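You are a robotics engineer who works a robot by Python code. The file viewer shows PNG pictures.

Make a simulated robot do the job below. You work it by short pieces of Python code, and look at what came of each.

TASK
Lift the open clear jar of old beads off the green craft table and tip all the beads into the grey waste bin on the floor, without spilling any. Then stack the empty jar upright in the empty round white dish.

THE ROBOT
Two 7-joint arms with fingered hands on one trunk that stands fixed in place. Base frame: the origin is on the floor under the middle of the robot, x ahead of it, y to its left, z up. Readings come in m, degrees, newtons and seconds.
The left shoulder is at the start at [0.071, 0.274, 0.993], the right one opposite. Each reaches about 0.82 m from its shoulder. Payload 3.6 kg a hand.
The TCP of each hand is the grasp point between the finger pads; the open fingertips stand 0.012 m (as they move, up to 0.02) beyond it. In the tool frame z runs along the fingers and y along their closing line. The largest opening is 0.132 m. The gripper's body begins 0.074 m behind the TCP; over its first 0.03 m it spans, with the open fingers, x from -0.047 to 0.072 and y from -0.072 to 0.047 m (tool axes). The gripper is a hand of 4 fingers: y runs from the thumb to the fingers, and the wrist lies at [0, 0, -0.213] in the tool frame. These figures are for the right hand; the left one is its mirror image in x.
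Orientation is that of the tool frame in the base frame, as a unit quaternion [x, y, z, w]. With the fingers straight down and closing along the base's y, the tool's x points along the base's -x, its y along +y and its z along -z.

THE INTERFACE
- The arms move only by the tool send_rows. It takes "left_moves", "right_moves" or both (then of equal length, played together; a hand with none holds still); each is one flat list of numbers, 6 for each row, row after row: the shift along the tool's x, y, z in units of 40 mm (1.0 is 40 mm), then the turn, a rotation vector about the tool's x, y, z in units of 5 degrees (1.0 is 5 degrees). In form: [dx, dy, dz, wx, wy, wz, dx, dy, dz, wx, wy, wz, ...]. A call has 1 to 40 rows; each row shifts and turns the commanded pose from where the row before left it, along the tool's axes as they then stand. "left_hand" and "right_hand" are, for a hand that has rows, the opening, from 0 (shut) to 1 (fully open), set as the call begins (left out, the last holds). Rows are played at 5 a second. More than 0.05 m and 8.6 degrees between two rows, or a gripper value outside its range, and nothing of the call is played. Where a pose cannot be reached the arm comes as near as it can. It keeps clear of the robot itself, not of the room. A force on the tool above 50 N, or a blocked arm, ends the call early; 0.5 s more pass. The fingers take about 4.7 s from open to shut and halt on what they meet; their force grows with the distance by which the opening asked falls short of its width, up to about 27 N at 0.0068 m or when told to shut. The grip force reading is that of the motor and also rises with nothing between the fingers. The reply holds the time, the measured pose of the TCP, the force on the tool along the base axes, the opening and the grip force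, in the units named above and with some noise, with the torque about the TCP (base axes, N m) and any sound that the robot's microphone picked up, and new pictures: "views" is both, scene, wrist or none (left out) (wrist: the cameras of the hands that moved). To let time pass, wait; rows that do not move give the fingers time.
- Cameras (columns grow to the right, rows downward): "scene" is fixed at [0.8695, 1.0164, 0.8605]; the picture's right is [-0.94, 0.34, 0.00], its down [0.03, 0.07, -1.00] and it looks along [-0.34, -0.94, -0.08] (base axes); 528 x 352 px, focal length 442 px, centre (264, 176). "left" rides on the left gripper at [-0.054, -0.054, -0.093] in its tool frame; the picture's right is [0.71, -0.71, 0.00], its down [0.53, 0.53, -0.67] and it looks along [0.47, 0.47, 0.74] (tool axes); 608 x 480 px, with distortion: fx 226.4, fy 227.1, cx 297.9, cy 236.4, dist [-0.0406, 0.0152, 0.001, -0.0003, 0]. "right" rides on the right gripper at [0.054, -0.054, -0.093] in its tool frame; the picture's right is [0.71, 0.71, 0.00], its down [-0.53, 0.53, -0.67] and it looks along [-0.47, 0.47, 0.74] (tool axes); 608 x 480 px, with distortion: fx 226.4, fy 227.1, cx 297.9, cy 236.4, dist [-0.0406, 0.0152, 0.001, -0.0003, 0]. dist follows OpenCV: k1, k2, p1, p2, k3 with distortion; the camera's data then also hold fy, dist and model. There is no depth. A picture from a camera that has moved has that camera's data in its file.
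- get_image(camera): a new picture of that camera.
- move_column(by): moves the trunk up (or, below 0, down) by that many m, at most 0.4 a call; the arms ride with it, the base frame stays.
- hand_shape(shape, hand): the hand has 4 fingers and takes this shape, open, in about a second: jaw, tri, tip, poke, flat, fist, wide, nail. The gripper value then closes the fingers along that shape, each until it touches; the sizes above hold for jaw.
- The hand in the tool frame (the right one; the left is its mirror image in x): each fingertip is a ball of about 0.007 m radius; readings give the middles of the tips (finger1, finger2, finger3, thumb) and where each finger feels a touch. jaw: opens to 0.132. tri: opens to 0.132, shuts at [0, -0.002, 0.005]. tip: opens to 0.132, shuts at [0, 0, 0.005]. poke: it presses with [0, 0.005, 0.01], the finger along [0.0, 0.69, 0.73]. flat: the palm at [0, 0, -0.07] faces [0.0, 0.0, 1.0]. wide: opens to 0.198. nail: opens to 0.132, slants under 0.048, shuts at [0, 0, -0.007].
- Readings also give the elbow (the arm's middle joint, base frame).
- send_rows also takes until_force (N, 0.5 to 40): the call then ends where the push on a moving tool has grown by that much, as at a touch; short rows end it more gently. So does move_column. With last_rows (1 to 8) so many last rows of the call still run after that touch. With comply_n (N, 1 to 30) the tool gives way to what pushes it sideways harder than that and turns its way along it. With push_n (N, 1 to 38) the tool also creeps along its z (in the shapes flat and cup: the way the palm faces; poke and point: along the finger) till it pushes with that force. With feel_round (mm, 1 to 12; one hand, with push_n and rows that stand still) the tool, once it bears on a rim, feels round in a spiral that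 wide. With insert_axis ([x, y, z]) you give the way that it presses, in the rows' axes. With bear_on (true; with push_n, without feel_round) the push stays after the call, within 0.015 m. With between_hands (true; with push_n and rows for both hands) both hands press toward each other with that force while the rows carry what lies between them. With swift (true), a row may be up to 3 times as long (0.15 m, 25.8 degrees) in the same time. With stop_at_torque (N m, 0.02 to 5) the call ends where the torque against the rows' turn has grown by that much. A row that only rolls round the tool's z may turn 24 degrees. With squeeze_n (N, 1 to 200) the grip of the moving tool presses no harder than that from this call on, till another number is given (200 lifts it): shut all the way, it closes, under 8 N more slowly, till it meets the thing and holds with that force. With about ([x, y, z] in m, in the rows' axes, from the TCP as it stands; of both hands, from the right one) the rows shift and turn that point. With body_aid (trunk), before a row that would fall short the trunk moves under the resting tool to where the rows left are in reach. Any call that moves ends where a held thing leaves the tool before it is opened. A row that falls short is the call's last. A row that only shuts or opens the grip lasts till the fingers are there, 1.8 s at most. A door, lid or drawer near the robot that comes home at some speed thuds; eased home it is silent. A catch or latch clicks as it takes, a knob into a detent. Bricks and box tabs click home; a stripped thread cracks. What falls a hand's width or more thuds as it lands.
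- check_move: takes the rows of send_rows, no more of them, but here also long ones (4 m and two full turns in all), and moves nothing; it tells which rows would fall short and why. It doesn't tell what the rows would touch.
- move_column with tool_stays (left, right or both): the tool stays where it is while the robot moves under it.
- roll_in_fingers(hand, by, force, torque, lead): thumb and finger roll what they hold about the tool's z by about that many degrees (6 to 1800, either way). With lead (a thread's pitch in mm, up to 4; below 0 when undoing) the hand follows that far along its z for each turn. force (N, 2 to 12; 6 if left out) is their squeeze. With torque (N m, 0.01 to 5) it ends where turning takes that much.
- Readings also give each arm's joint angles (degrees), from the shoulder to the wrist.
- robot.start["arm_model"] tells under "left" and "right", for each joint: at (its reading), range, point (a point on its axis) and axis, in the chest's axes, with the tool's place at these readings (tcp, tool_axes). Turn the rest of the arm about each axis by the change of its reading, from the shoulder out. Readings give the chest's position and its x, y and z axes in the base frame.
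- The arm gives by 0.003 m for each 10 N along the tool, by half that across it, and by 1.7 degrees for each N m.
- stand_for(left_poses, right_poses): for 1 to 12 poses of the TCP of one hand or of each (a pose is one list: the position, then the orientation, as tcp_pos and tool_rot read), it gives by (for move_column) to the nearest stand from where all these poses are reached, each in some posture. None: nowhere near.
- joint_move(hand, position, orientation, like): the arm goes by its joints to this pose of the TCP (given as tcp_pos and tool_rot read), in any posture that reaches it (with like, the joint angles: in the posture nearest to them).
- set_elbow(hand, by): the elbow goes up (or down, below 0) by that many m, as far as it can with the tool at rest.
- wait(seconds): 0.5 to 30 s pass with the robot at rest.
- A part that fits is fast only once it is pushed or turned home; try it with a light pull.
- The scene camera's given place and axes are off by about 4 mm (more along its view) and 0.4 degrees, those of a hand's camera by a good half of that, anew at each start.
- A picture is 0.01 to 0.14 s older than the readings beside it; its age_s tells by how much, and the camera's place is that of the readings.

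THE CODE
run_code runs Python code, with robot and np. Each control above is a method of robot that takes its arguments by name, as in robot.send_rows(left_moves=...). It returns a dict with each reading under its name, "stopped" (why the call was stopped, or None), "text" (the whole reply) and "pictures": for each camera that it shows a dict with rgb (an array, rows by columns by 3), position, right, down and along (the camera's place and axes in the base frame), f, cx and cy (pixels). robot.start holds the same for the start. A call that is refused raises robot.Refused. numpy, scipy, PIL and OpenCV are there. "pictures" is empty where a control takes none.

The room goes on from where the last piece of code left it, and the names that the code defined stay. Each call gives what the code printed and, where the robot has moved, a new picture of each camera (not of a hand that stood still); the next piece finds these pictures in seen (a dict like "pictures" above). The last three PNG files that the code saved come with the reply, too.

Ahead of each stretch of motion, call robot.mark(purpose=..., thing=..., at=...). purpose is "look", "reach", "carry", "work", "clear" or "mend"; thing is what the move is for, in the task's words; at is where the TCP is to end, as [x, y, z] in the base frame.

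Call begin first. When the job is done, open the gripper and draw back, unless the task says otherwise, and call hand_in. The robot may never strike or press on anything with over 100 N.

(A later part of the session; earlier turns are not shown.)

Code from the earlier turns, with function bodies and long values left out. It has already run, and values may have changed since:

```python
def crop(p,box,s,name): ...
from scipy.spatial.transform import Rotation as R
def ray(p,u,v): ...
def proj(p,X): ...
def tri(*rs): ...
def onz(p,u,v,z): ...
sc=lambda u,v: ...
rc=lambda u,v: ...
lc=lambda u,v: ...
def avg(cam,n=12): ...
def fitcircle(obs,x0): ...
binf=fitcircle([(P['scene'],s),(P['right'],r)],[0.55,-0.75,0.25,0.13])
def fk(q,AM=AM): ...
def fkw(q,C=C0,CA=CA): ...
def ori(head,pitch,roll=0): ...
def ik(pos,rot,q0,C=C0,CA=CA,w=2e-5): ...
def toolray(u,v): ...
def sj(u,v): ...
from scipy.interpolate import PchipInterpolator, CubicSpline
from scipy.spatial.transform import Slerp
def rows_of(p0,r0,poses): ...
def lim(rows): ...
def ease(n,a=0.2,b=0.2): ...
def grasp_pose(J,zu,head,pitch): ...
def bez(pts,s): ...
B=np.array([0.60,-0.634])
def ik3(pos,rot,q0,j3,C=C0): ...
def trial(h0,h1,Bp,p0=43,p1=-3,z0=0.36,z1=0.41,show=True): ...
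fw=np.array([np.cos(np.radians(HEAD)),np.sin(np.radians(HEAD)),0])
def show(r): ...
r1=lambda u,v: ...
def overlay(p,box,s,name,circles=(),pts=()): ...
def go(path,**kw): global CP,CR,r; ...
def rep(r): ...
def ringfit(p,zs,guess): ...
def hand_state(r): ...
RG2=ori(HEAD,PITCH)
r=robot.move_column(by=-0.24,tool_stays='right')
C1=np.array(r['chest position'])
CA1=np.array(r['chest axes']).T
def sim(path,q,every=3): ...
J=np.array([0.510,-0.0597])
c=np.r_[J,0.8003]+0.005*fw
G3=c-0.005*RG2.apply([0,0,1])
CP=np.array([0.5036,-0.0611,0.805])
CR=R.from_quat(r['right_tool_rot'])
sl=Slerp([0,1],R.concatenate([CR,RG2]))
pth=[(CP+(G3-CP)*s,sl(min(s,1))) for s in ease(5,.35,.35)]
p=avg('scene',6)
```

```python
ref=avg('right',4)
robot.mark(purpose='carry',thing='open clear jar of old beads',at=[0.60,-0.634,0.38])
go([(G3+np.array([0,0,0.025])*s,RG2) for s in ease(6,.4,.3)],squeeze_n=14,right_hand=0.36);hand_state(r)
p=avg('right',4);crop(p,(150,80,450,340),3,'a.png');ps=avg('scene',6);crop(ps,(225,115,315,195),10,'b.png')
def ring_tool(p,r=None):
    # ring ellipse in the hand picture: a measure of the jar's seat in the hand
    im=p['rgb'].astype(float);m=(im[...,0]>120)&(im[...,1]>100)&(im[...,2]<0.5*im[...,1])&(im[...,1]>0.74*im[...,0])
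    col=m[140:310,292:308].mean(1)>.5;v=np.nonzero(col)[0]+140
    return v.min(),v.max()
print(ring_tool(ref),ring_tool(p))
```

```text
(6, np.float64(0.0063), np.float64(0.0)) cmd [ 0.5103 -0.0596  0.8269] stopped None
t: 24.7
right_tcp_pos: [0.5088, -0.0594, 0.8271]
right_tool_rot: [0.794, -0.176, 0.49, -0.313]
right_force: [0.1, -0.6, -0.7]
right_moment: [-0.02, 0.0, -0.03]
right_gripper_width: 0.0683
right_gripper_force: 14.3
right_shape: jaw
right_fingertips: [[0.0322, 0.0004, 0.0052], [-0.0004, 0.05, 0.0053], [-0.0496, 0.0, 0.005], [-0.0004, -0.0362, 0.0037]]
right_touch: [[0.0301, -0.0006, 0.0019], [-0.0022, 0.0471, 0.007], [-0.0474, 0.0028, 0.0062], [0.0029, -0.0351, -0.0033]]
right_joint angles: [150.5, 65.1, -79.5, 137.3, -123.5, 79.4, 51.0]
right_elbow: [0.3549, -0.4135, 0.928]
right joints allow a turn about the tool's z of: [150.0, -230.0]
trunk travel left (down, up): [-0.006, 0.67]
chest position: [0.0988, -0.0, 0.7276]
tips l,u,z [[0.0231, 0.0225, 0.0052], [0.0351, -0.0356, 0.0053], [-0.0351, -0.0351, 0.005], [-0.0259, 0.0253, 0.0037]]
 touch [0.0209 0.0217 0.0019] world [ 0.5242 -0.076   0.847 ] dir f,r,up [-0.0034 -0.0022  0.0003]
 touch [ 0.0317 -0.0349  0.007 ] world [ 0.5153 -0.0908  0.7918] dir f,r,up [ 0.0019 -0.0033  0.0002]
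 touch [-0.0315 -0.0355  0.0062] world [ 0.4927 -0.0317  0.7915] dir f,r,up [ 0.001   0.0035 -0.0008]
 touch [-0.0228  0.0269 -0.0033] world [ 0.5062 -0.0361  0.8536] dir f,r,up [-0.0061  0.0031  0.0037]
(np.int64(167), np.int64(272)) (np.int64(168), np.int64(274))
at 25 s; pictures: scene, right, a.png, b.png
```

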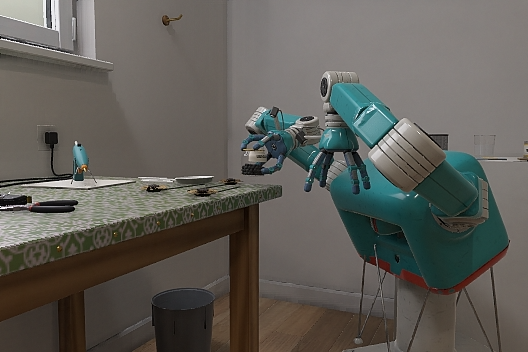

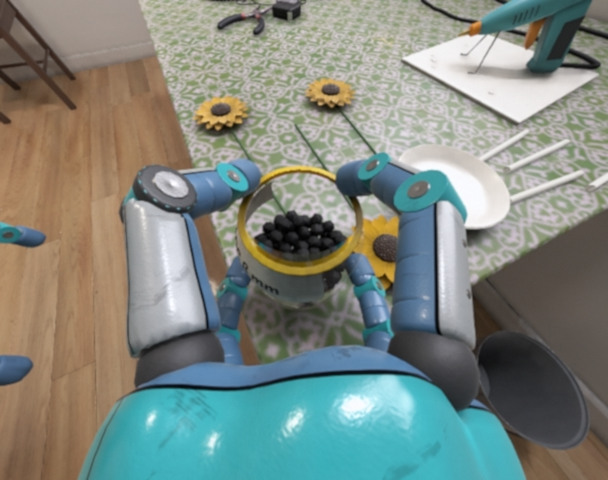

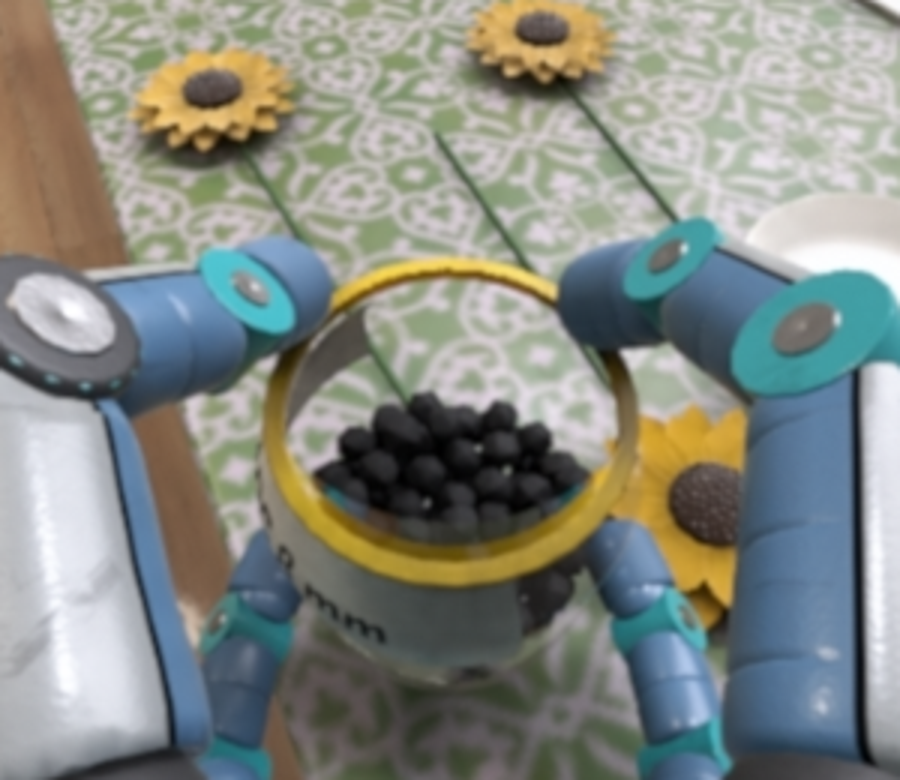

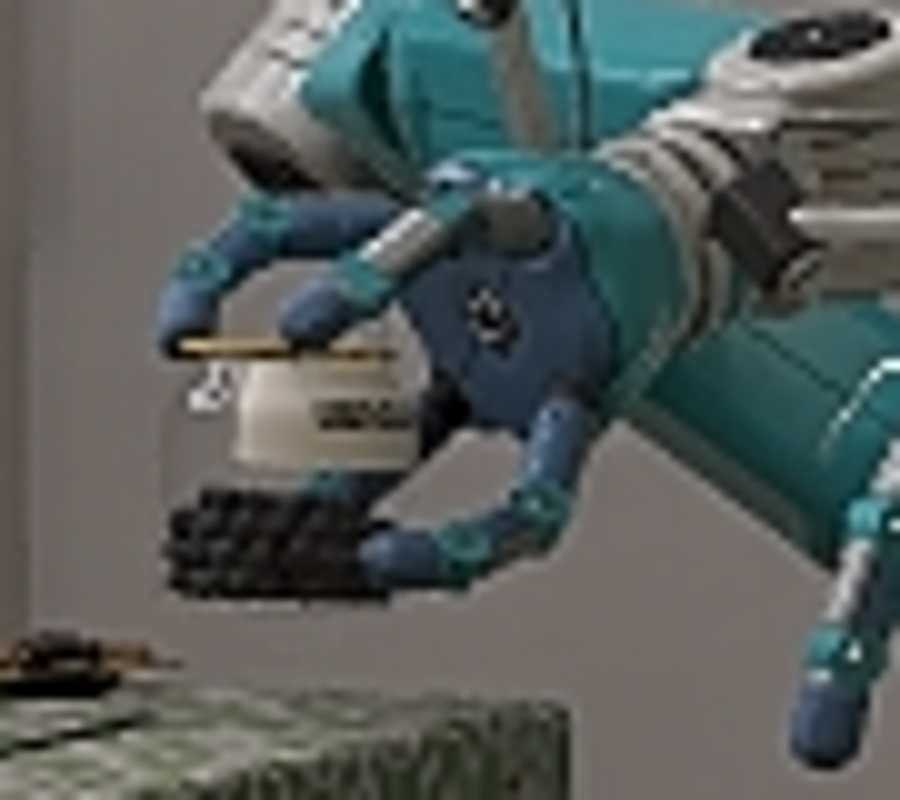

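```python
TH=np.radians(67)
U=np.array([1,-1,0])/2**.5;L=np.array([1,1,0])/2**.5;Z=np.array([0,0,1.])
aT=-np.cos(TH)*Z+np.sin(TH)*U;fT=np.sin(TH)*Z+np.cos(TH)*U
A0=-0.0353*U+0.005*Z+0.007*fT
MOUTH=A0+0.0665*aT;BOT=A0-0.0165*aT;LIP=MOUTH+0.024*fT
tt=np.linspace(0,2*np.pi,16,endpoint=False)
ring=lambda c,e1,e2,rad:c+rad*(np.outer(np.cos(tt),e1)+np.outer(np.sin(tt),e2))
CLOUD=np.vstack([ring(BOT,fT,L,.033),ring(BOT+.05*aT,fT,L,.033),ring(MOUTH,fT,L,.026),ring(-.04*Z,U,L,.074),ring(-.08*Z,U,L,.05),ring(-.15*Z,U,L,.05),ring(-.213*Z,U,L,.06),ring(.076*U-.093*Z,U,Z,.028),ring(.076*U-.093*Z,U,L,.028)])
def pr(T,psi):
    T,psi=np.radians([T,psi]);g=-np.cos(T)*aT+np.sin(T)*(np.cos(psi)*fT+np.sin(psi)*L)
    return np.degrees(np.arcsin(g@Z)),np.degrees(np.arctan2(abs(g@L),-g@U))
Tk=[25,50,70,90,110,130,155]
psiF=PchipInterpolator(Tk,[40,35,28,22,15,8,0])
hdF=PchipInterpolator(Tk,[12,5,0,0,5,8,8])
zF=PchipInterpolator(Tk,[0.40,0.35,0.315,0.305,0.31,0.328,0.365])
def pourpose(T):
    p_,ro=pr(T,float(psiF(T)));rr=ori(float(hdF(T)),p_,ro)
    lip=np.r_[B+[0.012,0.012],float(zF(T))]
    return lip-rr.apply(LIP),rr
for T in range(25,160,10):
    p_,rr=pourpose(T);W=p_+rr.apply(CLOUD);print(T,np.round(pr(T,float(psiF(T)))),p_.round(3),'minz',W[:,2].min().round(3),'axis',rr.apply(aT).round(2))
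P25,R25=pourpose(25);p25,ro25=pr(25,40)
P0=CP.copy()
def carrypose(s):
    pos=bez([P0,[0.525,-0.17,0.875],[0.58,-0.50,0.90],[0.60,-0.62,0.56],P25],s)
    k=min(1,s/0.6);k=k*k*(3-2*k)
    return pos,ori(20+(12-20)*s,19+(p25-19)*k,ro25*s*s)
carry=[carrypose(min(s,1)) for s in ease(24,.2,.2)]
print(lim(rows_of(CP,CR,carry)))
for p_,rr in carry[::2]:
    W=p_+rr.apply(CLOUD);ov=(W[:,0]+W[:,1]>0.36-0.03)&(W[:,0]-W[:,1]>0.493-.03)
    print(p_.round(3),W[ov,2].min().round(3) if ov.any() else None,round(np.degrees(np.arccos(rr.apply(aT)[2]))))
q=sim(carry,r['right_joint angles'],every=2)
pour=[pourpose(T) for T in np.linspace(25,155,27)[1:]]
sim(pour,q,every=2)
print(robot.check_move(right_moves=rows_of(CP,CR,carry[1::2]+pour))['text'])
```

```text
25 [41. 21.] [ 0.581 -0.615  0.378] minz 0.319 axis [ 0.33 -0.27  0.91]
35 [47. 32.] [ 0.58  -0.607  0.363] minz 0.303 axis [ 0.38 -0.43  0.82]
45 [53. 44.] [ 0.583 -0.598  0.349] minz 0.291 axis [ 0.36 -0.61  0.71]
55 [59. 60.] [ 0.59  -0.59   0.337] minz 0.282 axis [ 0.24 -0.78  0.57]
65 [63. 80.] [ 0.602 -0.585  0.325] minz 0.275 axis [-0.02 -0.91  0.42]
75 [ 64. 103.] [ 0.616 -0.585  0.322] minz 0.279 axis [-0.36 -0.9   0.26]
85 [ 61. 125.] [ 0.627 -0.591  0.323] minz 0.288 axis [-0.65 -0.76  0.09]
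95 [ 56. 142.] [ 0.632 -0.598  0.329] minz 0.298 axis [-0.81 -0.57 -0.09]
105 [ 49. 155.] [ 0.632 -0.605  0.337] minz 0.305 axis [-0.86 -0.44 -0.26]
115 [ 40. 164.] [ 0.629 -0.61   0.346] minz 0.311 axis [-0.84 -0.34 -0.42]
125 [ 31. 171.] [ 0.624 -0.614  0.358] minz 0.315 axis [-0.78 -0.26 -0.57]
135 [ 22. 175.] [ 0.619 -0.618  0.372] minz 0.308 axis [-0.69 -0.17 -0.71]
145 [ 12. 178.] [ 0.612 -0.621  0.387] minz 0.304 axis [-0.56 -0.11 -0.82]
155 [  2. 180.] [ 0.606 -0.623  0.403] minz 0.303 axis [-0.42 -0.06 -0.91]
(24, np.float64(0.0493), np.float64(2.97))
[ 0.511 -0.062  0.828] 0.771 4
[ 0.514 -0.084  0.836] 0.779 4
[ 0.522 -0.14   0.847] 0.796 1
[ 0.534 -0.219  0.849] 0.796 4
[ 0.548 -0.305  0.833] None 9
[ 0.561 -0.388  0.797] None 15
[ 0.572 -0.464  0.741] None 18
[ 0.581 -0.527  0.667] None 19
[ 0.586 -0.574  0.581] None 20
[ 0.587 -0.603  0.489] None 22
[ 0.584 -0.614  0.416] None 24
[ 0.581 -0.615  0.382] None 25
0 [ 150.   66.  -80.  138. -124.   79.   51.] 0.0 [ 0.36 -0.42  0.92]
2 [ 150.   71.  -79.  138. -121.   77.   47.] 0.0 [ 0.34 -0.44  0.92]
4 [ 150.   83.  -78.  138. -114.   71.   37.] 0.0 [ 0.3  -0.49  0.9 ]
6 [ 148.   97.  -78.  134. -102.   65.   18.] 0.0 [ 0.25 -0.54  0.87]
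8 [146. 109. -81. 127. -91.  62.  -1.] 0.0 [ 0.2  -0.56  0.84]
10 [142. 116. -86. 120. -83.  59. -18.] 0.0 [ 0.17 -0.57  0.82]
12 [138. 121. -94. 112. -78.  53. -33.] 0.0 [ 0.14 -0.58  0.81]
14 [ 134.  123. -106.  105.  -71.   41.  -46.] 0.0 [ 0.14 -0.58  0.8 ]
16 [ 133.  119. -123.   96.  -54.   27.  -66.] 0.0 [ 0.15 -0.58  0.8 ]
18 [ 118.  108. -132.   87.   10.   18. -122.] 0.0001 [ 0.21 -0.57  0.8 ]
20 [  93.   98. -120.   79.   48.   22. -152.] 0.0 [ 0.25 -0.57  0.77]
22 [  86.   94. -117.   76.   57.   25. -158.] 0.0 [ 0.26 -0.57  0.74]
23 [  85.   93. -117.   75.   58.   25. -159.] 0.0 [ 0.26 -0.57  0.74]
0 [  88.   93. -120.   76.   57.   21. -151.] 0.0 [ 0.27 -0.56  0.74]
2 [  97.   90. -129.   77.   55.   15. -132.] 0.0 [ 0.29 -0.55  0.75]
4 [ 107.   83. -143.   76.   56.   13. -110.] 0.0 [ 0.32 -0.54  0.76]
6 [ 108.   78. -146.   73.   37.   11.  -67.] 0.0 [ 0.34 -0.52  0.75]
8 [ 107.   74. -146.   68.   18.   12.  -21.] 0.0 [ 0.36 -0.51  0.74]
10 [ 106.   72. -146.   64.   23.   14.   -0.] 0.0 [ 0.36 -0.5   0.73]
12 [ 102.   74. -141.   63.   32.   13.    7.] 0.0 [ 0.35 -0.51  0.73]
14 [  94.   79. -126.   64.   40.   12.    4.] 0.0 [ 0.33 -0.53  0.72]
16 [  81.   83. -108.   65.   51.   14.   -7.] 0.0 [ 0.3  -0.55  0.7 ]
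18 [ 71.  85. -97.  66.  65.  22. -17.] 0.0 [ 0.27 -0.56  0.69]
20 [ 64.  85. -92.  65.  74.  32. -23.] 0.0 [ 0.26 -0.56  0.68]
22 [ 58.  84. -89.  64.  81.  43. -25.] 0.0 [ 0.25 -0.56  0.67]
24 [ 54.  81. -86.  61.  84.  54. -26.] 0.0 [ 0.25 -0.56  0.65]
25 [ 53.  80. -85.  59.  85.  60. -25.] 0.0 [ 0.25 -0.56  0.64]
every row is in reach
right fingertips at the last pose, as now bent (base frame): [[0.608, -0.601, 0.382], [0.608, -0.588, 0.44], [0.618, -0.658, 0.44], [0.613, -0.649, 0.38]]
at 25 s; pictures: scene
```

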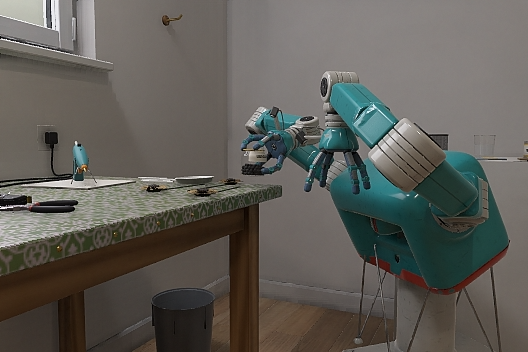

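```python
hdF=PchipInterpolator(Tk,[22,24,24,22,20,18,15])
psiF=PchipInterpolator(Tk,[50,38,28,22,15,8,0])
zF=PchipInterpolator(Tk,[0.42,0.365,0.33,0.31,0.312,0.33,0.367])
P25,R25=pourpose(30);p25,ro25=pr(30,float(psiF(30)))
def carrypose(s):
    pos=bez([P0,[0.525,-0.17,0.875],[0.58,-0.50,0.90],[0.60,-0.62,0.56],P25],s)
    k=min(1,s/0.6);k=k*k*(3-2*k)
    return pos,ori(20+(float(hdF(30))-20)*s,19+(p25-19)*k,ro25*s*s)
carry=[carrypose(min(s,1)) for s in ease(30,.25,.25)]
print(lim(rows_of(CP,CR,carry)))
q=sim(carry,r['right_joint angles'],every=3)
pour=[pourpose(T) for T in np.linspace(30,155,26)[1:]]
sim(pour,q,every=2)
print([round((p_+rr.apply(CLOUD))[:,2].min(),3) for p_,rr in pour])
print(robot.check_move(right_moves=rows_of(CP,CR,carry[1::2]+pour))['text'])
```

```text
(30, np.float64(0.0416), np.float64(2.48))
0 [ 150.   65.  -80.  138. -124.   79.   51.] 0.0 [ 0.36 -0.42  0.92]
3 [ 150.   71.  -79.  138. -121.   76.   47.] 0.0 [ 0.34 -0.44  0.92]
6 [ 149.   85.  -78.  138. -112.   68.   34.] 0.0 [ 0.3 -0.5  0.9]
9 [147. 103. -79. 131. -95.  60.   7.] 0.0 [ 0.22 -0.55  0.86]
12 [143. 115. -84. 121. -80.  58. -19.] 0.0 [ 0.17 -0.57  0.83]
15 [138. 121. -94. 109. -71.  53. -40.] 0.0 [ 0.15 -0.58  0.81]
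18 [ 134.  121. -111.   98.  -56.   41.  -62.] 0.0 [ 0.14 -0.58  0.8 ]
21 [ 131.  112. -134.   85.  -15.   30. -101.] 0.0 [ 0.19 -0.58  0.8 ]
24 [ 102.   98. -129.   73.   33.   34. -136.] 0.0 [ 0.25 -0.57  0.78]
27 [  91.   92. -126.   67.   45.   38. -142.] 0.0 [ 0.27 -0.56  0.75]
29 [  90.   91. -125.   66.   46.   38. -142.] 0.0 [ 0.27 -0.56  0.74]
0 [  92.   89. -129.   66.   43.   37. -134.] 0.0 [ 0.28 -0.56  0.74]
2 [  99.   86. -137.   66.   39.   34. -116.] 0.0 [ 0.3  -0.55  0.74]
4 [ 105.   81. -146.   65.   35.   32.  -94.] 0.0 [ 0.32 -0.53  0.75]
6 [ 105.   78. -146.   63.   24.   30.  -63.] 0.0 [ 0.34 -0.52  0.74]
8 [ 104.   75. -146.   59.   23.   31.  -34.] 0.0 [ 0.35 -0.51  0.73]
10 [ 101.   73. -145.   55.   30.   32.  -17.] 0.0 [ 0.35 -0.51  0.72]
12 [  98.   74. -142.   54.   39.   33.   -8.] 0.0 [ 0.35 -0.51  0.71]
14 [  93.   76. -136.   54.   48.   35.   -5.] 0.0 [ 0.33 -0.52  0.71]
16 [  87.   78. -129.   54.   58.   39.   -7.] 0.0 [ 0.32 -0.53  0.69]
18 [  81.   79. -123.   54.   67.   45.  -10.] 0.0 [ 0.3  -0.54  0.69]
20 [  75.   79. -118.   53.   75.   53.  -13.] 0.0 [ 0.29 -0.55  0.67]
22 [  69.   78. -113.   51.   83.   62.  -14.] 0.0 [ 0.28 -0.55  0.66]
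24 [  64.   76. -109.   49.   88.   71.  -15.] 0.0 [ 0.28 -0.55  0.64]
[np.float64(0.319), np.float64(0.312), np.float64(0.306), np.float64(0.301), np.float64(0.297), np.float64(0.294), np.float64(0.291), np.float64(0.291), np.float64(0.291), np.float64(0.291), np.float64(0.294), np.float64(0.299), np.float64(0.303), np.float64(0.306), np.float64(0.308), np.float64(0.31), np.float64(0.312), np.float64(0.317), np.float64(0.317), np.float64(0.313), np.float64(0.31), np.float64(0.308), np.float64(0.306), np.float64(0.305), np.float64(0.305)]
every row is in reach
right fingertips at the last pose, as now bent (base frame): [[0.606, -0.602, 0.384], [0.604, -0.589, 0.442], [0.622, -0.658, 0.442], [0.617, -0.649, 0.382]]
at 25 s; pictures: scene
```

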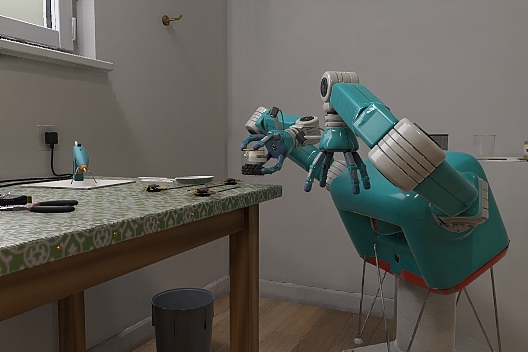

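```python
robot.mark(purpose='carry',thing='open clear jar of old beads',at=[float(x) for x in P25])
go(carry);hand_state(r)
p=avg('right',4);print(ring_tool(p));overlay(p,(0,0,608,480),2,'a.png',[binf[0]]);ps=avg('scene',6);overlay(ps,(120,210,290,352),6,'b.png',[binf[0]])
```

```text
(30, np.float64(0.0416), np.float64(2.48)) cmd [ 0.5797 -0.6155  0.3876] stopped None
t: 31.2
right_tcp_pos: [0.5801, -0.6159, 0.3908]
right_tool_rot: [0.817, -0.394, 0.281, -0.312]
right_force: [-0.3, -0.7, -0.7]
right_moment: [-0.03, 0.02, 0.06]
right_gripper_width: 0.068
right_gripper_force: 13.6
right_shape: jaw
right_fingertips: [[0.0322, 0.0004, 0.0052], [-0.0004, 0.05, 0.0053], [-0.0496, 0.0, 0.005], [0.0, -0.0347, 0.0043]]
right_touch: [[0.0297, -0.001, 0.002], [-0.002, 0.0472, 0.0066], [-0.0466, 0.0015, 0.0057], [0.0016, -0.0326, -0.002]]
right_joint angles: [83.4, 92.6, -114.5, 67.2, 39.8, 35.9, -139.0]
right_elbow: [0.2634, -0.5671, 0.7389]
right joints allow a turn about the tool's z of: [320.0, -40.0]
trunk travel left (down, up): [-0.006, 0.67]
chest position: [0.0987, -0.0001, 0.7279]
tips l,u,z [[0.0231, 0.0225, 0.0052], [0.0351, -0.0356, 0.0053], [-0.0351, -0.0351, 0.005], [-0.0245, 0.0245, 0.0043]]
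 touch [0.0203 0.0217 0.002 ] world [ 0.5978 -0.6392  0.3966] dir f,r,up [-0.0021 -0.0027  0.0026]
 touch [ 0.032  -0.0348  0.0066] world [ 0.5616 -0.6357  0.3516] dir f,r,up [ 0.0023 -0.0024  0.0009]
 touch [-0.0319 -0.034   0.0057] world [ 0.5587 -0.5768  0.3761] dir f,r,up [ 0.0003  0.0033 -0.0009]
 touch [-0.0219  0.0242 -0.002 ] world [ 0.5948 -0.6017  0.4163] dir f,r,up [-0.0057  0.0024  0.0029]
(np.int64(167), np.int64(273))
at 32 s; pictures: scene, right, a.png, b.png
```

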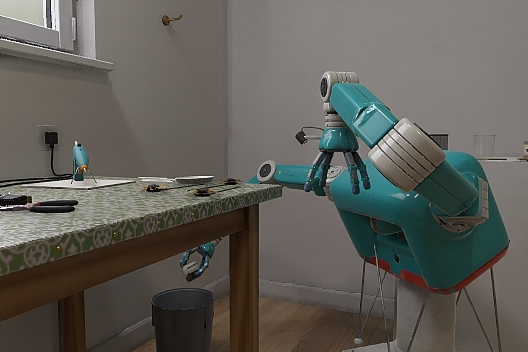

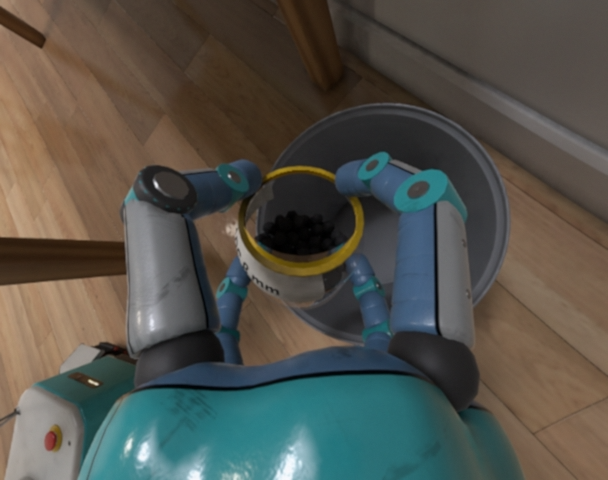

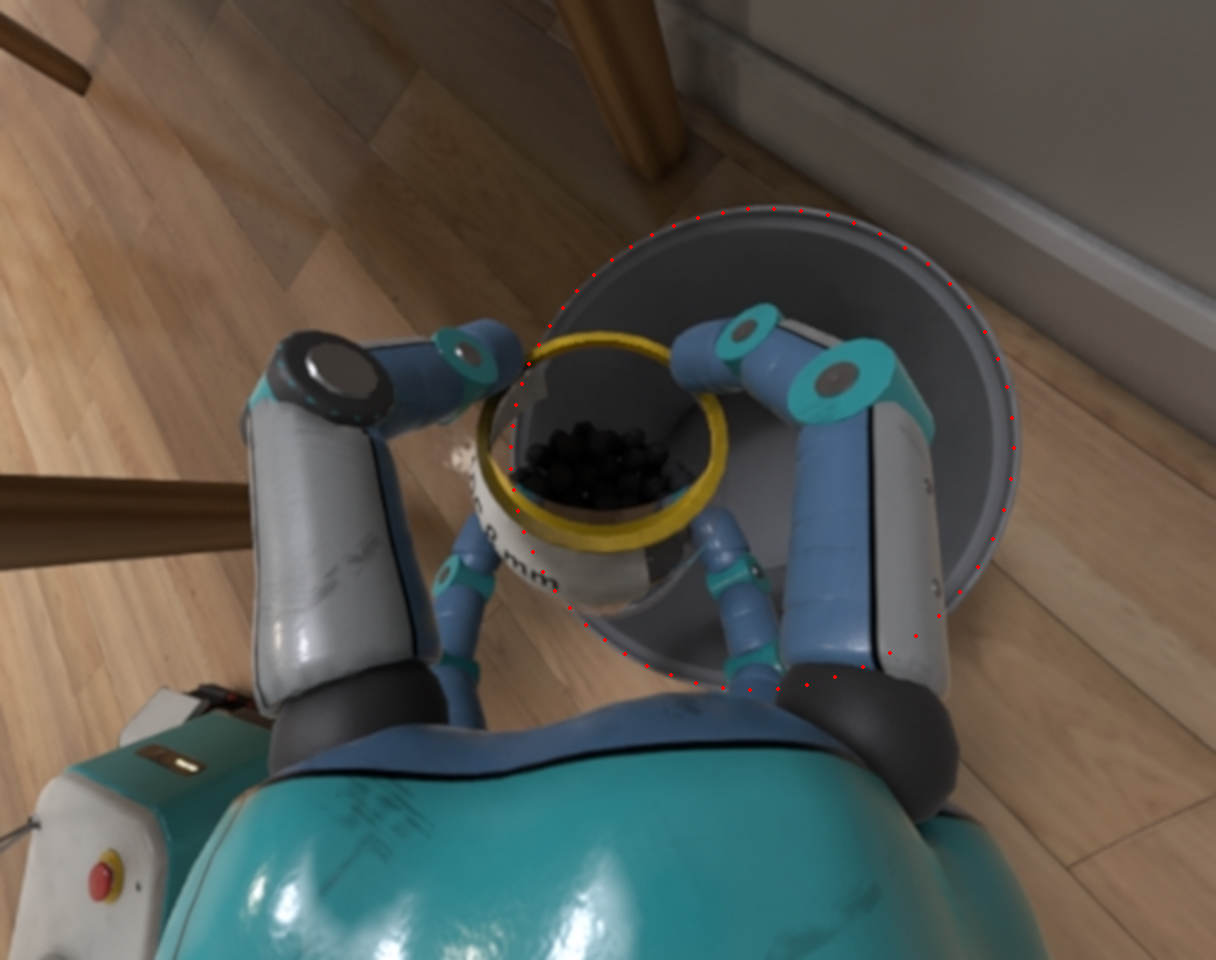

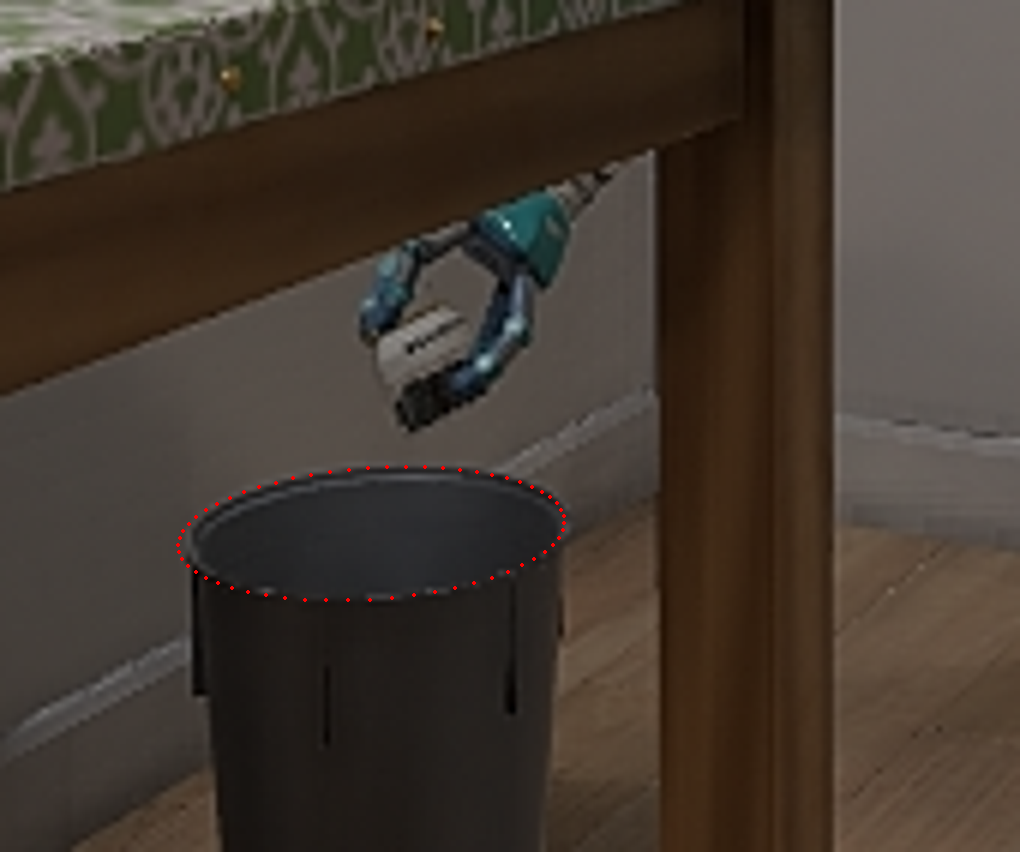

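```python
floor0=(p,ps)
robot.mark(purpose='work',thing='beads into the grey waste bin',at=[float(x) for x in pourpose(155)[0]])
Ts=PchipInterpolator([0,3,15,40],[30,36,72,118])(np.arange(1,41))
pth=[pourpose(T) for T in Ts];print(lim(rows_of(CP,CR,pth)))
go(pth);hand_state(r)
p=avg('right',4);crop(p,(0,0,608,480),2,'a.png');ps=avg('scene',6);crop(ps,(120,210,290,352),6,'b.png')
```

```text
(40, np.float64(0.0051), np.float64(6.72))
(40, np.float64(0.0051), np.float64(6.72)) cmd [ 0.6247 -0.6081  0.3506] stopped None
t: 40.3
right_tcp_pos: [0.6241, -0.6113, 0.3527]
right_tool_rot: [0.093, 0.892, 0.19, 0.4]
right_force: [0.0, 0.2, -0.4]
right_moment: [-0.03, -0.01, 0.01]
right_gripper_width: 0.068
right_gripper_force: 13.8
right_shape: jaw
right_fingertips: [[0.0322, 0.0004, 0.0052], [-0.0004, 0.05, 0.0053], [-0.0496, 0.0, 0.005], [0.0, -0.0347, 0.0043]]
right_touch: [[0.03, -0.0008, 0.002], [-0.0017, 0.0469, 0.0076], [-0.0463, 0.0019, 0.0061], [0.002, -0.033, -0.0014]]
right_joint angles: [72.2, 81.6, -100.0, 53.8, 38.2, 34.7, 1.8]
right_elbow: [0.2839, -0.553, 0.6815]
right joints allow a turn about the tool's z of: [180.0, -220.0]
trunk travel left (down, up): [-0.006, 0.67]
chest position: [0.0983, 0.0001, 0.7287]
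tips l,u,z [[0.0231, 0.0225, 0.0052], [0.0351, -0.0356, 0.0053], [-0.0351, -0.0351, 0.005], [-0.0245, 0.0245, 0.0043]]
 touch [0.0206 0.0218 0.002 ] world [ 0.6057 -0.602   0.3308] dir f,r,up [-0.0018  0.0022  0.0029]
 touch [ 0.032  -0.0344  0.0076] world [ 0.6316 -0.5671  0.3686] dir f,r,up [ 0.0015  0.0033 -0.0018]
 touch [-0.0314 -0.0341  0.0061] world [ 0.6594 -0.6227  0.3812] dir f,r,up [-0.0002 -0.0033 -0.0021]
 touch [-0.0219  0.0247 -0.0014] world [ 0.6213 -0.6411  0.3386] dir f,r,up [-0.005  -0.0025  0.0028]
at 41 s; pictures: scene, right, a.png, b.png
```

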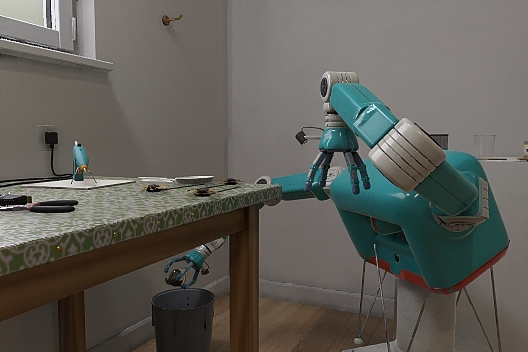

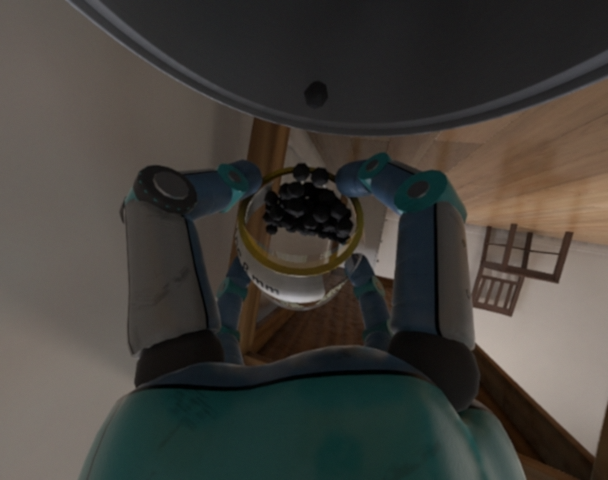

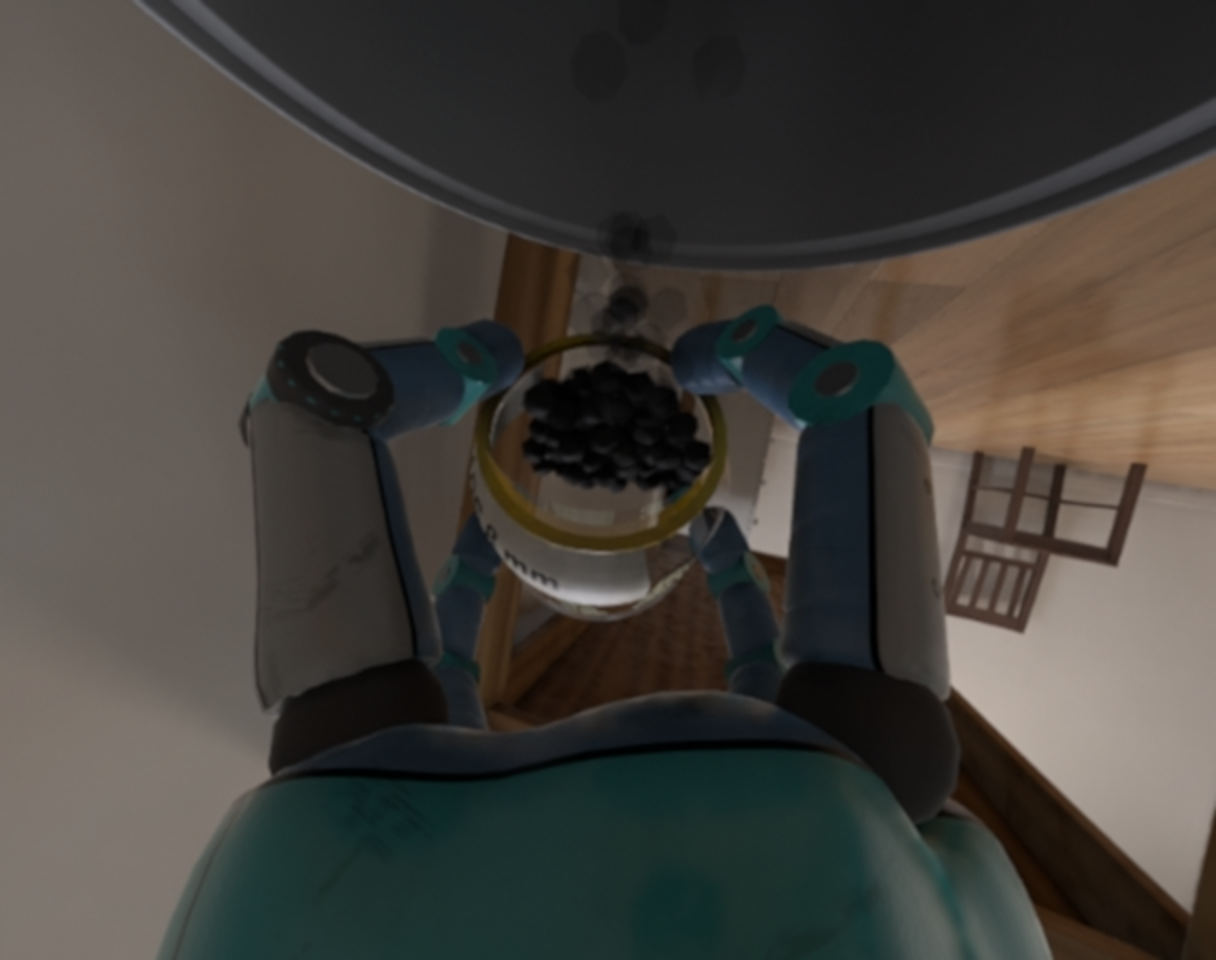

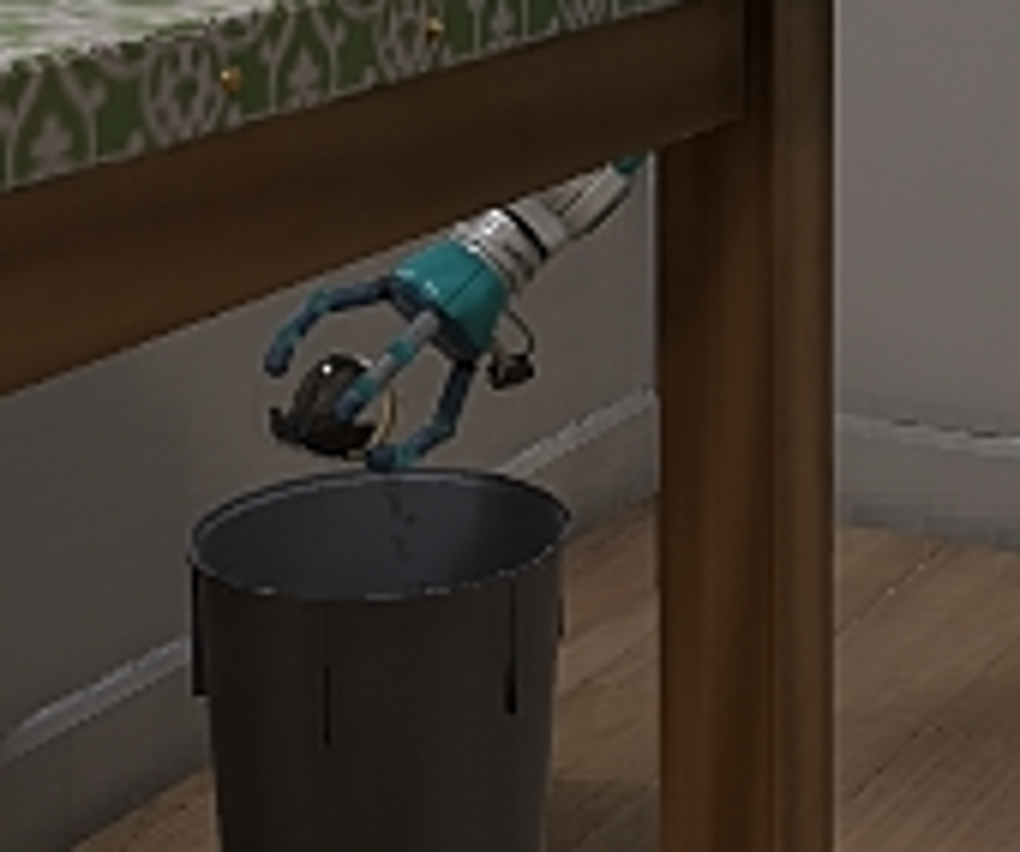

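```python
Ts=PchipInterpolator([0,16,24,26],[118,138,153,155])(np.arange(1,27))
pth=[pourpose(T) for T in Ts]
go(pth);hand_state(r)
p=avg('right',4);crop(np.clip(p['f32']*2,0,255).astype(np.uint8),(150,80,450,340),4,'a.png');ps=avg('scene',6);crop(np.clip(ps['f32']*2,0,255).astype(np.uint8),(120,210,290,352),6,'b.png')
```

```text
(26, np.float64(0.0036), np.float64(2.19)) cmd [ 0.606  -0.6236  0.4053] stopped None
t: 48.1
right_tcp_pos: [0.6059, -0.6251, 0.4067]
right_tool_rot: [0.184, 0.693, 0.347, 0.604]
right_force: [-0.9, 0.2, -0.3]
right_moment: [-0.01, 0.01, 0.01]
right_gripper_width: 0.068
right_gripper_force: 13.9
right_shape: jaw
right_fingertips: [[0.0322, 0.0004, 0.0052], [-0.0004, 0.05, 0.0053], [-0.0496, 0.0, 0.005], [0.0, -0.0347, 0.0043]]
right_touch: [[0.0295, -0.0017, 0.0022], [-0.0019, 0.047, 0.007], [-0.047, 0.0023, 0.0064], [0.0019, -0.0333, -0.001]]
right_joint angles: [51.0, 77.2, -80.7, 49.5, 71.5, 62.9, -14.1]
right_elbow: [0.2453, -0.5555, 0.628]
right joints allow a turn about the tool's z of: [180.0, -160.0]
trunk travel left (down, up): [-0.006, 0.67]
chest position: [0.0984, 0.0001, 0.7283]
tips l,u,z [[0.0231, 0.0225, 0.0052], [0.0351, -0.0356, 0.0053], [-0.0351, -0.0351, 0.005], [-0.0245, 0.0245, 0.0043]]
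 touch [0.0197 0.0221 0.0022] world [ 0.6023 -0.6058  0.3845] dir f,r,up [-0.0033  0.0031  0.0005]
 touch [ 0.0319 -0.0346  0.007 ] world [ 0.6053 -0.5921  0.4409] dir f,r,up [ 0.0014  0.0033 -0.0011]
 touch [-0.0316 -0.0349  0.0064] world [ 0.6212 -0.6536  0.4415] dir f,r,up [ 0.0017 -0.0033 -0.0003]
 touch [-0.0222  0.0249 -0.001 ] world [ 0.61   -0.6471  0.3819] dir f,r,up [-0.0051 -0.0028 -0.0002]
at 48 s; pictures: scene, right, a.png, b.png
```

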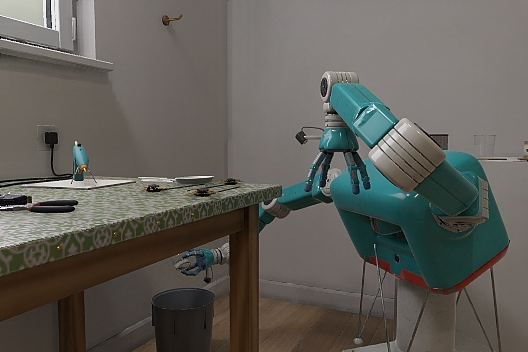

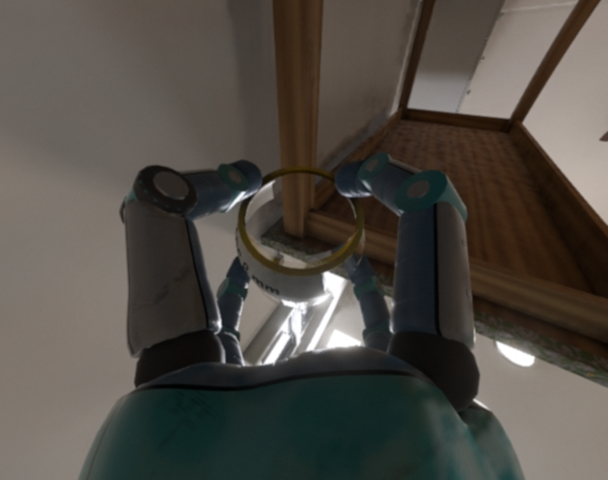

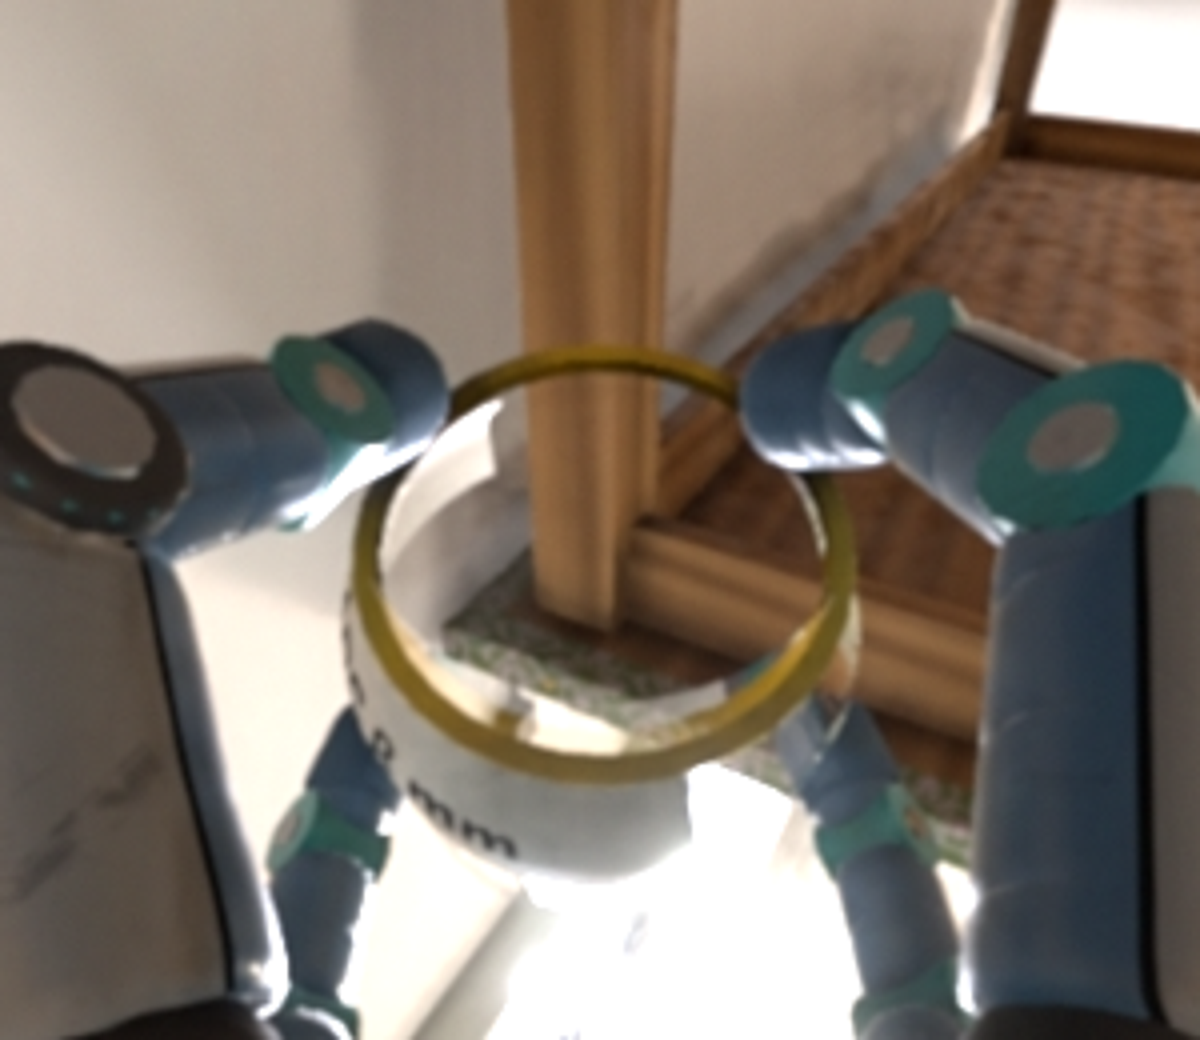

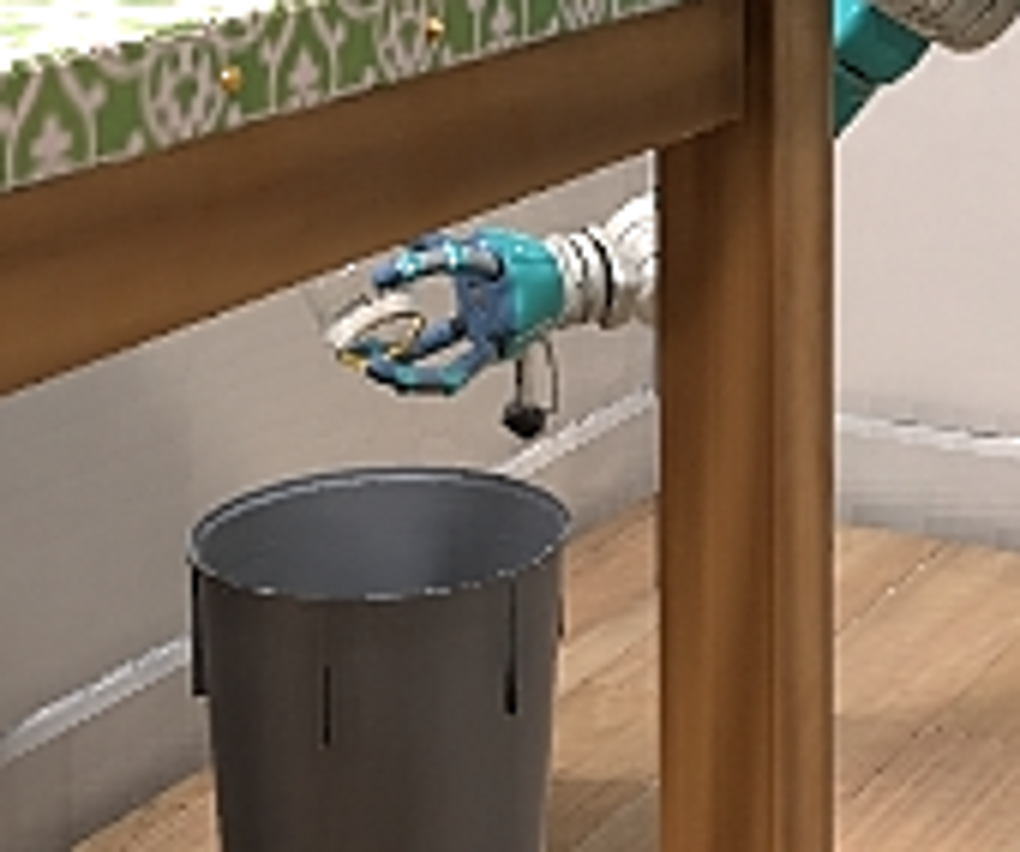

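```python
D=np.array([0.640,-0.165]);ZF=0.753
RD=ori(20,32)
FAR=BOT+0.031*fT
PD=np.r_[D,ZF]+0.033*fw-RD.apply(FAR)
PD_up=PD+[0,0,0.04]
print(PD)
Pa=CP.copy()
def backpose(s):
    pos=bez([Pa,[0.60,-0.62,0.60],[0.57,-0.52,0.90],[0.61,-0.24,0.93],PD_up],s)
    k=min(1,s/0.36);k2=min(1,s/0.3)
    ro=180*(1-k)
    p_=float(PchipInterpolator([0,.3,.6,1],[2,42,42,32])(s))
    return pos,ori(15+5*k2,p_,ro)
s1=0.33*np.clip(ease(24,.15,.1),0,1);s2=0.33+0.67*np.clip(ease(20,.15,.35),0,1)
b1=[backpose(s) for s in s1];b2=[backpose(min(s,1)) for s in s2]
print(lim(rows_of(CP,CR,b1)),lim(rows_of(*b1[-1],b2)))
for p_,rr in (b1+b2)[1::3]:
    W=p_+rr.apply(CLOUD);ov=(W[:,0]+W[:,1]>0.36-0.03)&(W[:,0]-W[:,1]>0.493-.03)
    print(p_.round(3),W[:,2].min().round(3),W[ov,2].min().round(3) if ov.any() else None,round(np.degrees(np.arccos(rr.apply(aT)[2]))))
q=sim(b1+b2+[(PD,RD)],r['right_joint angles'])
print(robot.check_move(right_moves=rows_of(CP,CR,(b1+b2)[1::2]+[(PD,RD)]))['text'])
```

```text
[ 0.6518 -0.1607  0.8078]
(24, np.float64(0.0143), np.float64(8.46)) (20, np.float64(0.0385), np.float64(11.17))
[ 0.606 -0.623  0.412] 0.315 None 153
[ 0.604 -0.621  0.446] 0.371 None 137
[ 0.603 -0.616  0.486] 0.431 None 115
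[ 0.601 -0.609  0.527] 0.481 None 93
[ 0.599 -0.598  0.568] 0.523 None 73
[ 0.597 -0.584  0.608] 0.553 None 53
[ 0.595 -0.568  0.648] 0.588 None 36
[ 0.594 -0.551  0.681] 0.622 None 24
[ 0.594 -0.536  0.706] 0.648 None 19
[ 0.594 -0.467  0.791] 0.732 None 19
[ 0.601 -0.381  0.852] 0.794 None 19
[ 0.615 -0.29   0.881] 0.823 0.823 17
[ 0.633 -0.211  0.876] 0.819 0.819 13
[ 0.647 -0.171  0.857] 0.801 0.801 10
[ 0.652 -0.161  0.848] 0.793 0.793 9
0 [ 51.  77. -81.  50.  71.  62. -15.] 0.0 [ 0.25 -0.56  0.63]
3 [ 53.  87. -81.  62.  69.  54. -31.] 0.0 [ 0.24 -0.57  0.68]
6 [ 57.  98. -80.  74.  61.  41. -48.] 0.0 [ 0.22 -0.58  0.74]
9 [ 63. 106. -79.  81.  43.  31. -53.] 0.0 [ 0.2  -0.58  0.78]
12 [ 66. 112. -74.  85.  12.  26. -47.] 0.0 [ 0.19 -0.58  0.81]
15 [ 66. 116. -65.  88. -15.  29. -42.] 0.0 [ 0.18 -0.57  0.83]
18 [ 67. 118. -58.  90. -29.  34. -49.] 0.0 [ 0.17 -0.57  0.84]
21 [ 70. 120. -54.  92. -37.  39. -62.] 0.0 [ 0.16 -0.56  0.85]
24 [ 72. 121. -53.  93. -40.  41. -69.] 0.0 [ 0.16 -0.56  0.85]
27 [ 73. 120. -37.  96. -53.  51. -60.] 0.0 [ 0.16 -0.56  0.86]
30 [ 90. 102. -24.  98. -78.  75. -35.] 0.0 [ 0.23 -0.56  0.81]
33 [109.  85. -30. 100. -91.  88. -21.] 0.0 [ 0.31 -0.53  0.81]
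36 [ 116.   74.  -35.  102. -101.   89.  -10.] 0.0 [ 0.36 -0.48  0.82]
39 [ 116.   67.  -39.  105. -109.   85.   -3.] 0.0 [ 0.39 -0.46  0.81]
42 [ 115.   65.  -40.  106. -114.   83.    0.] 0.0 [ 0.4  -0.45  0.8 ]
44 [ 109.   66.  -41.  111. -117.   80.    3.] 0.0 [ 0.39 -0.46  0.78]
every row is in reach
right fingertips at the last pose, as now bent (base frame): [[0.674, -0.176, 0.825], [0.649, -0.199, 0.776], [0.625, -0.133, 0.776], [0.658, -0.132, 0.827]]
at 48 s; pictures: scene
```

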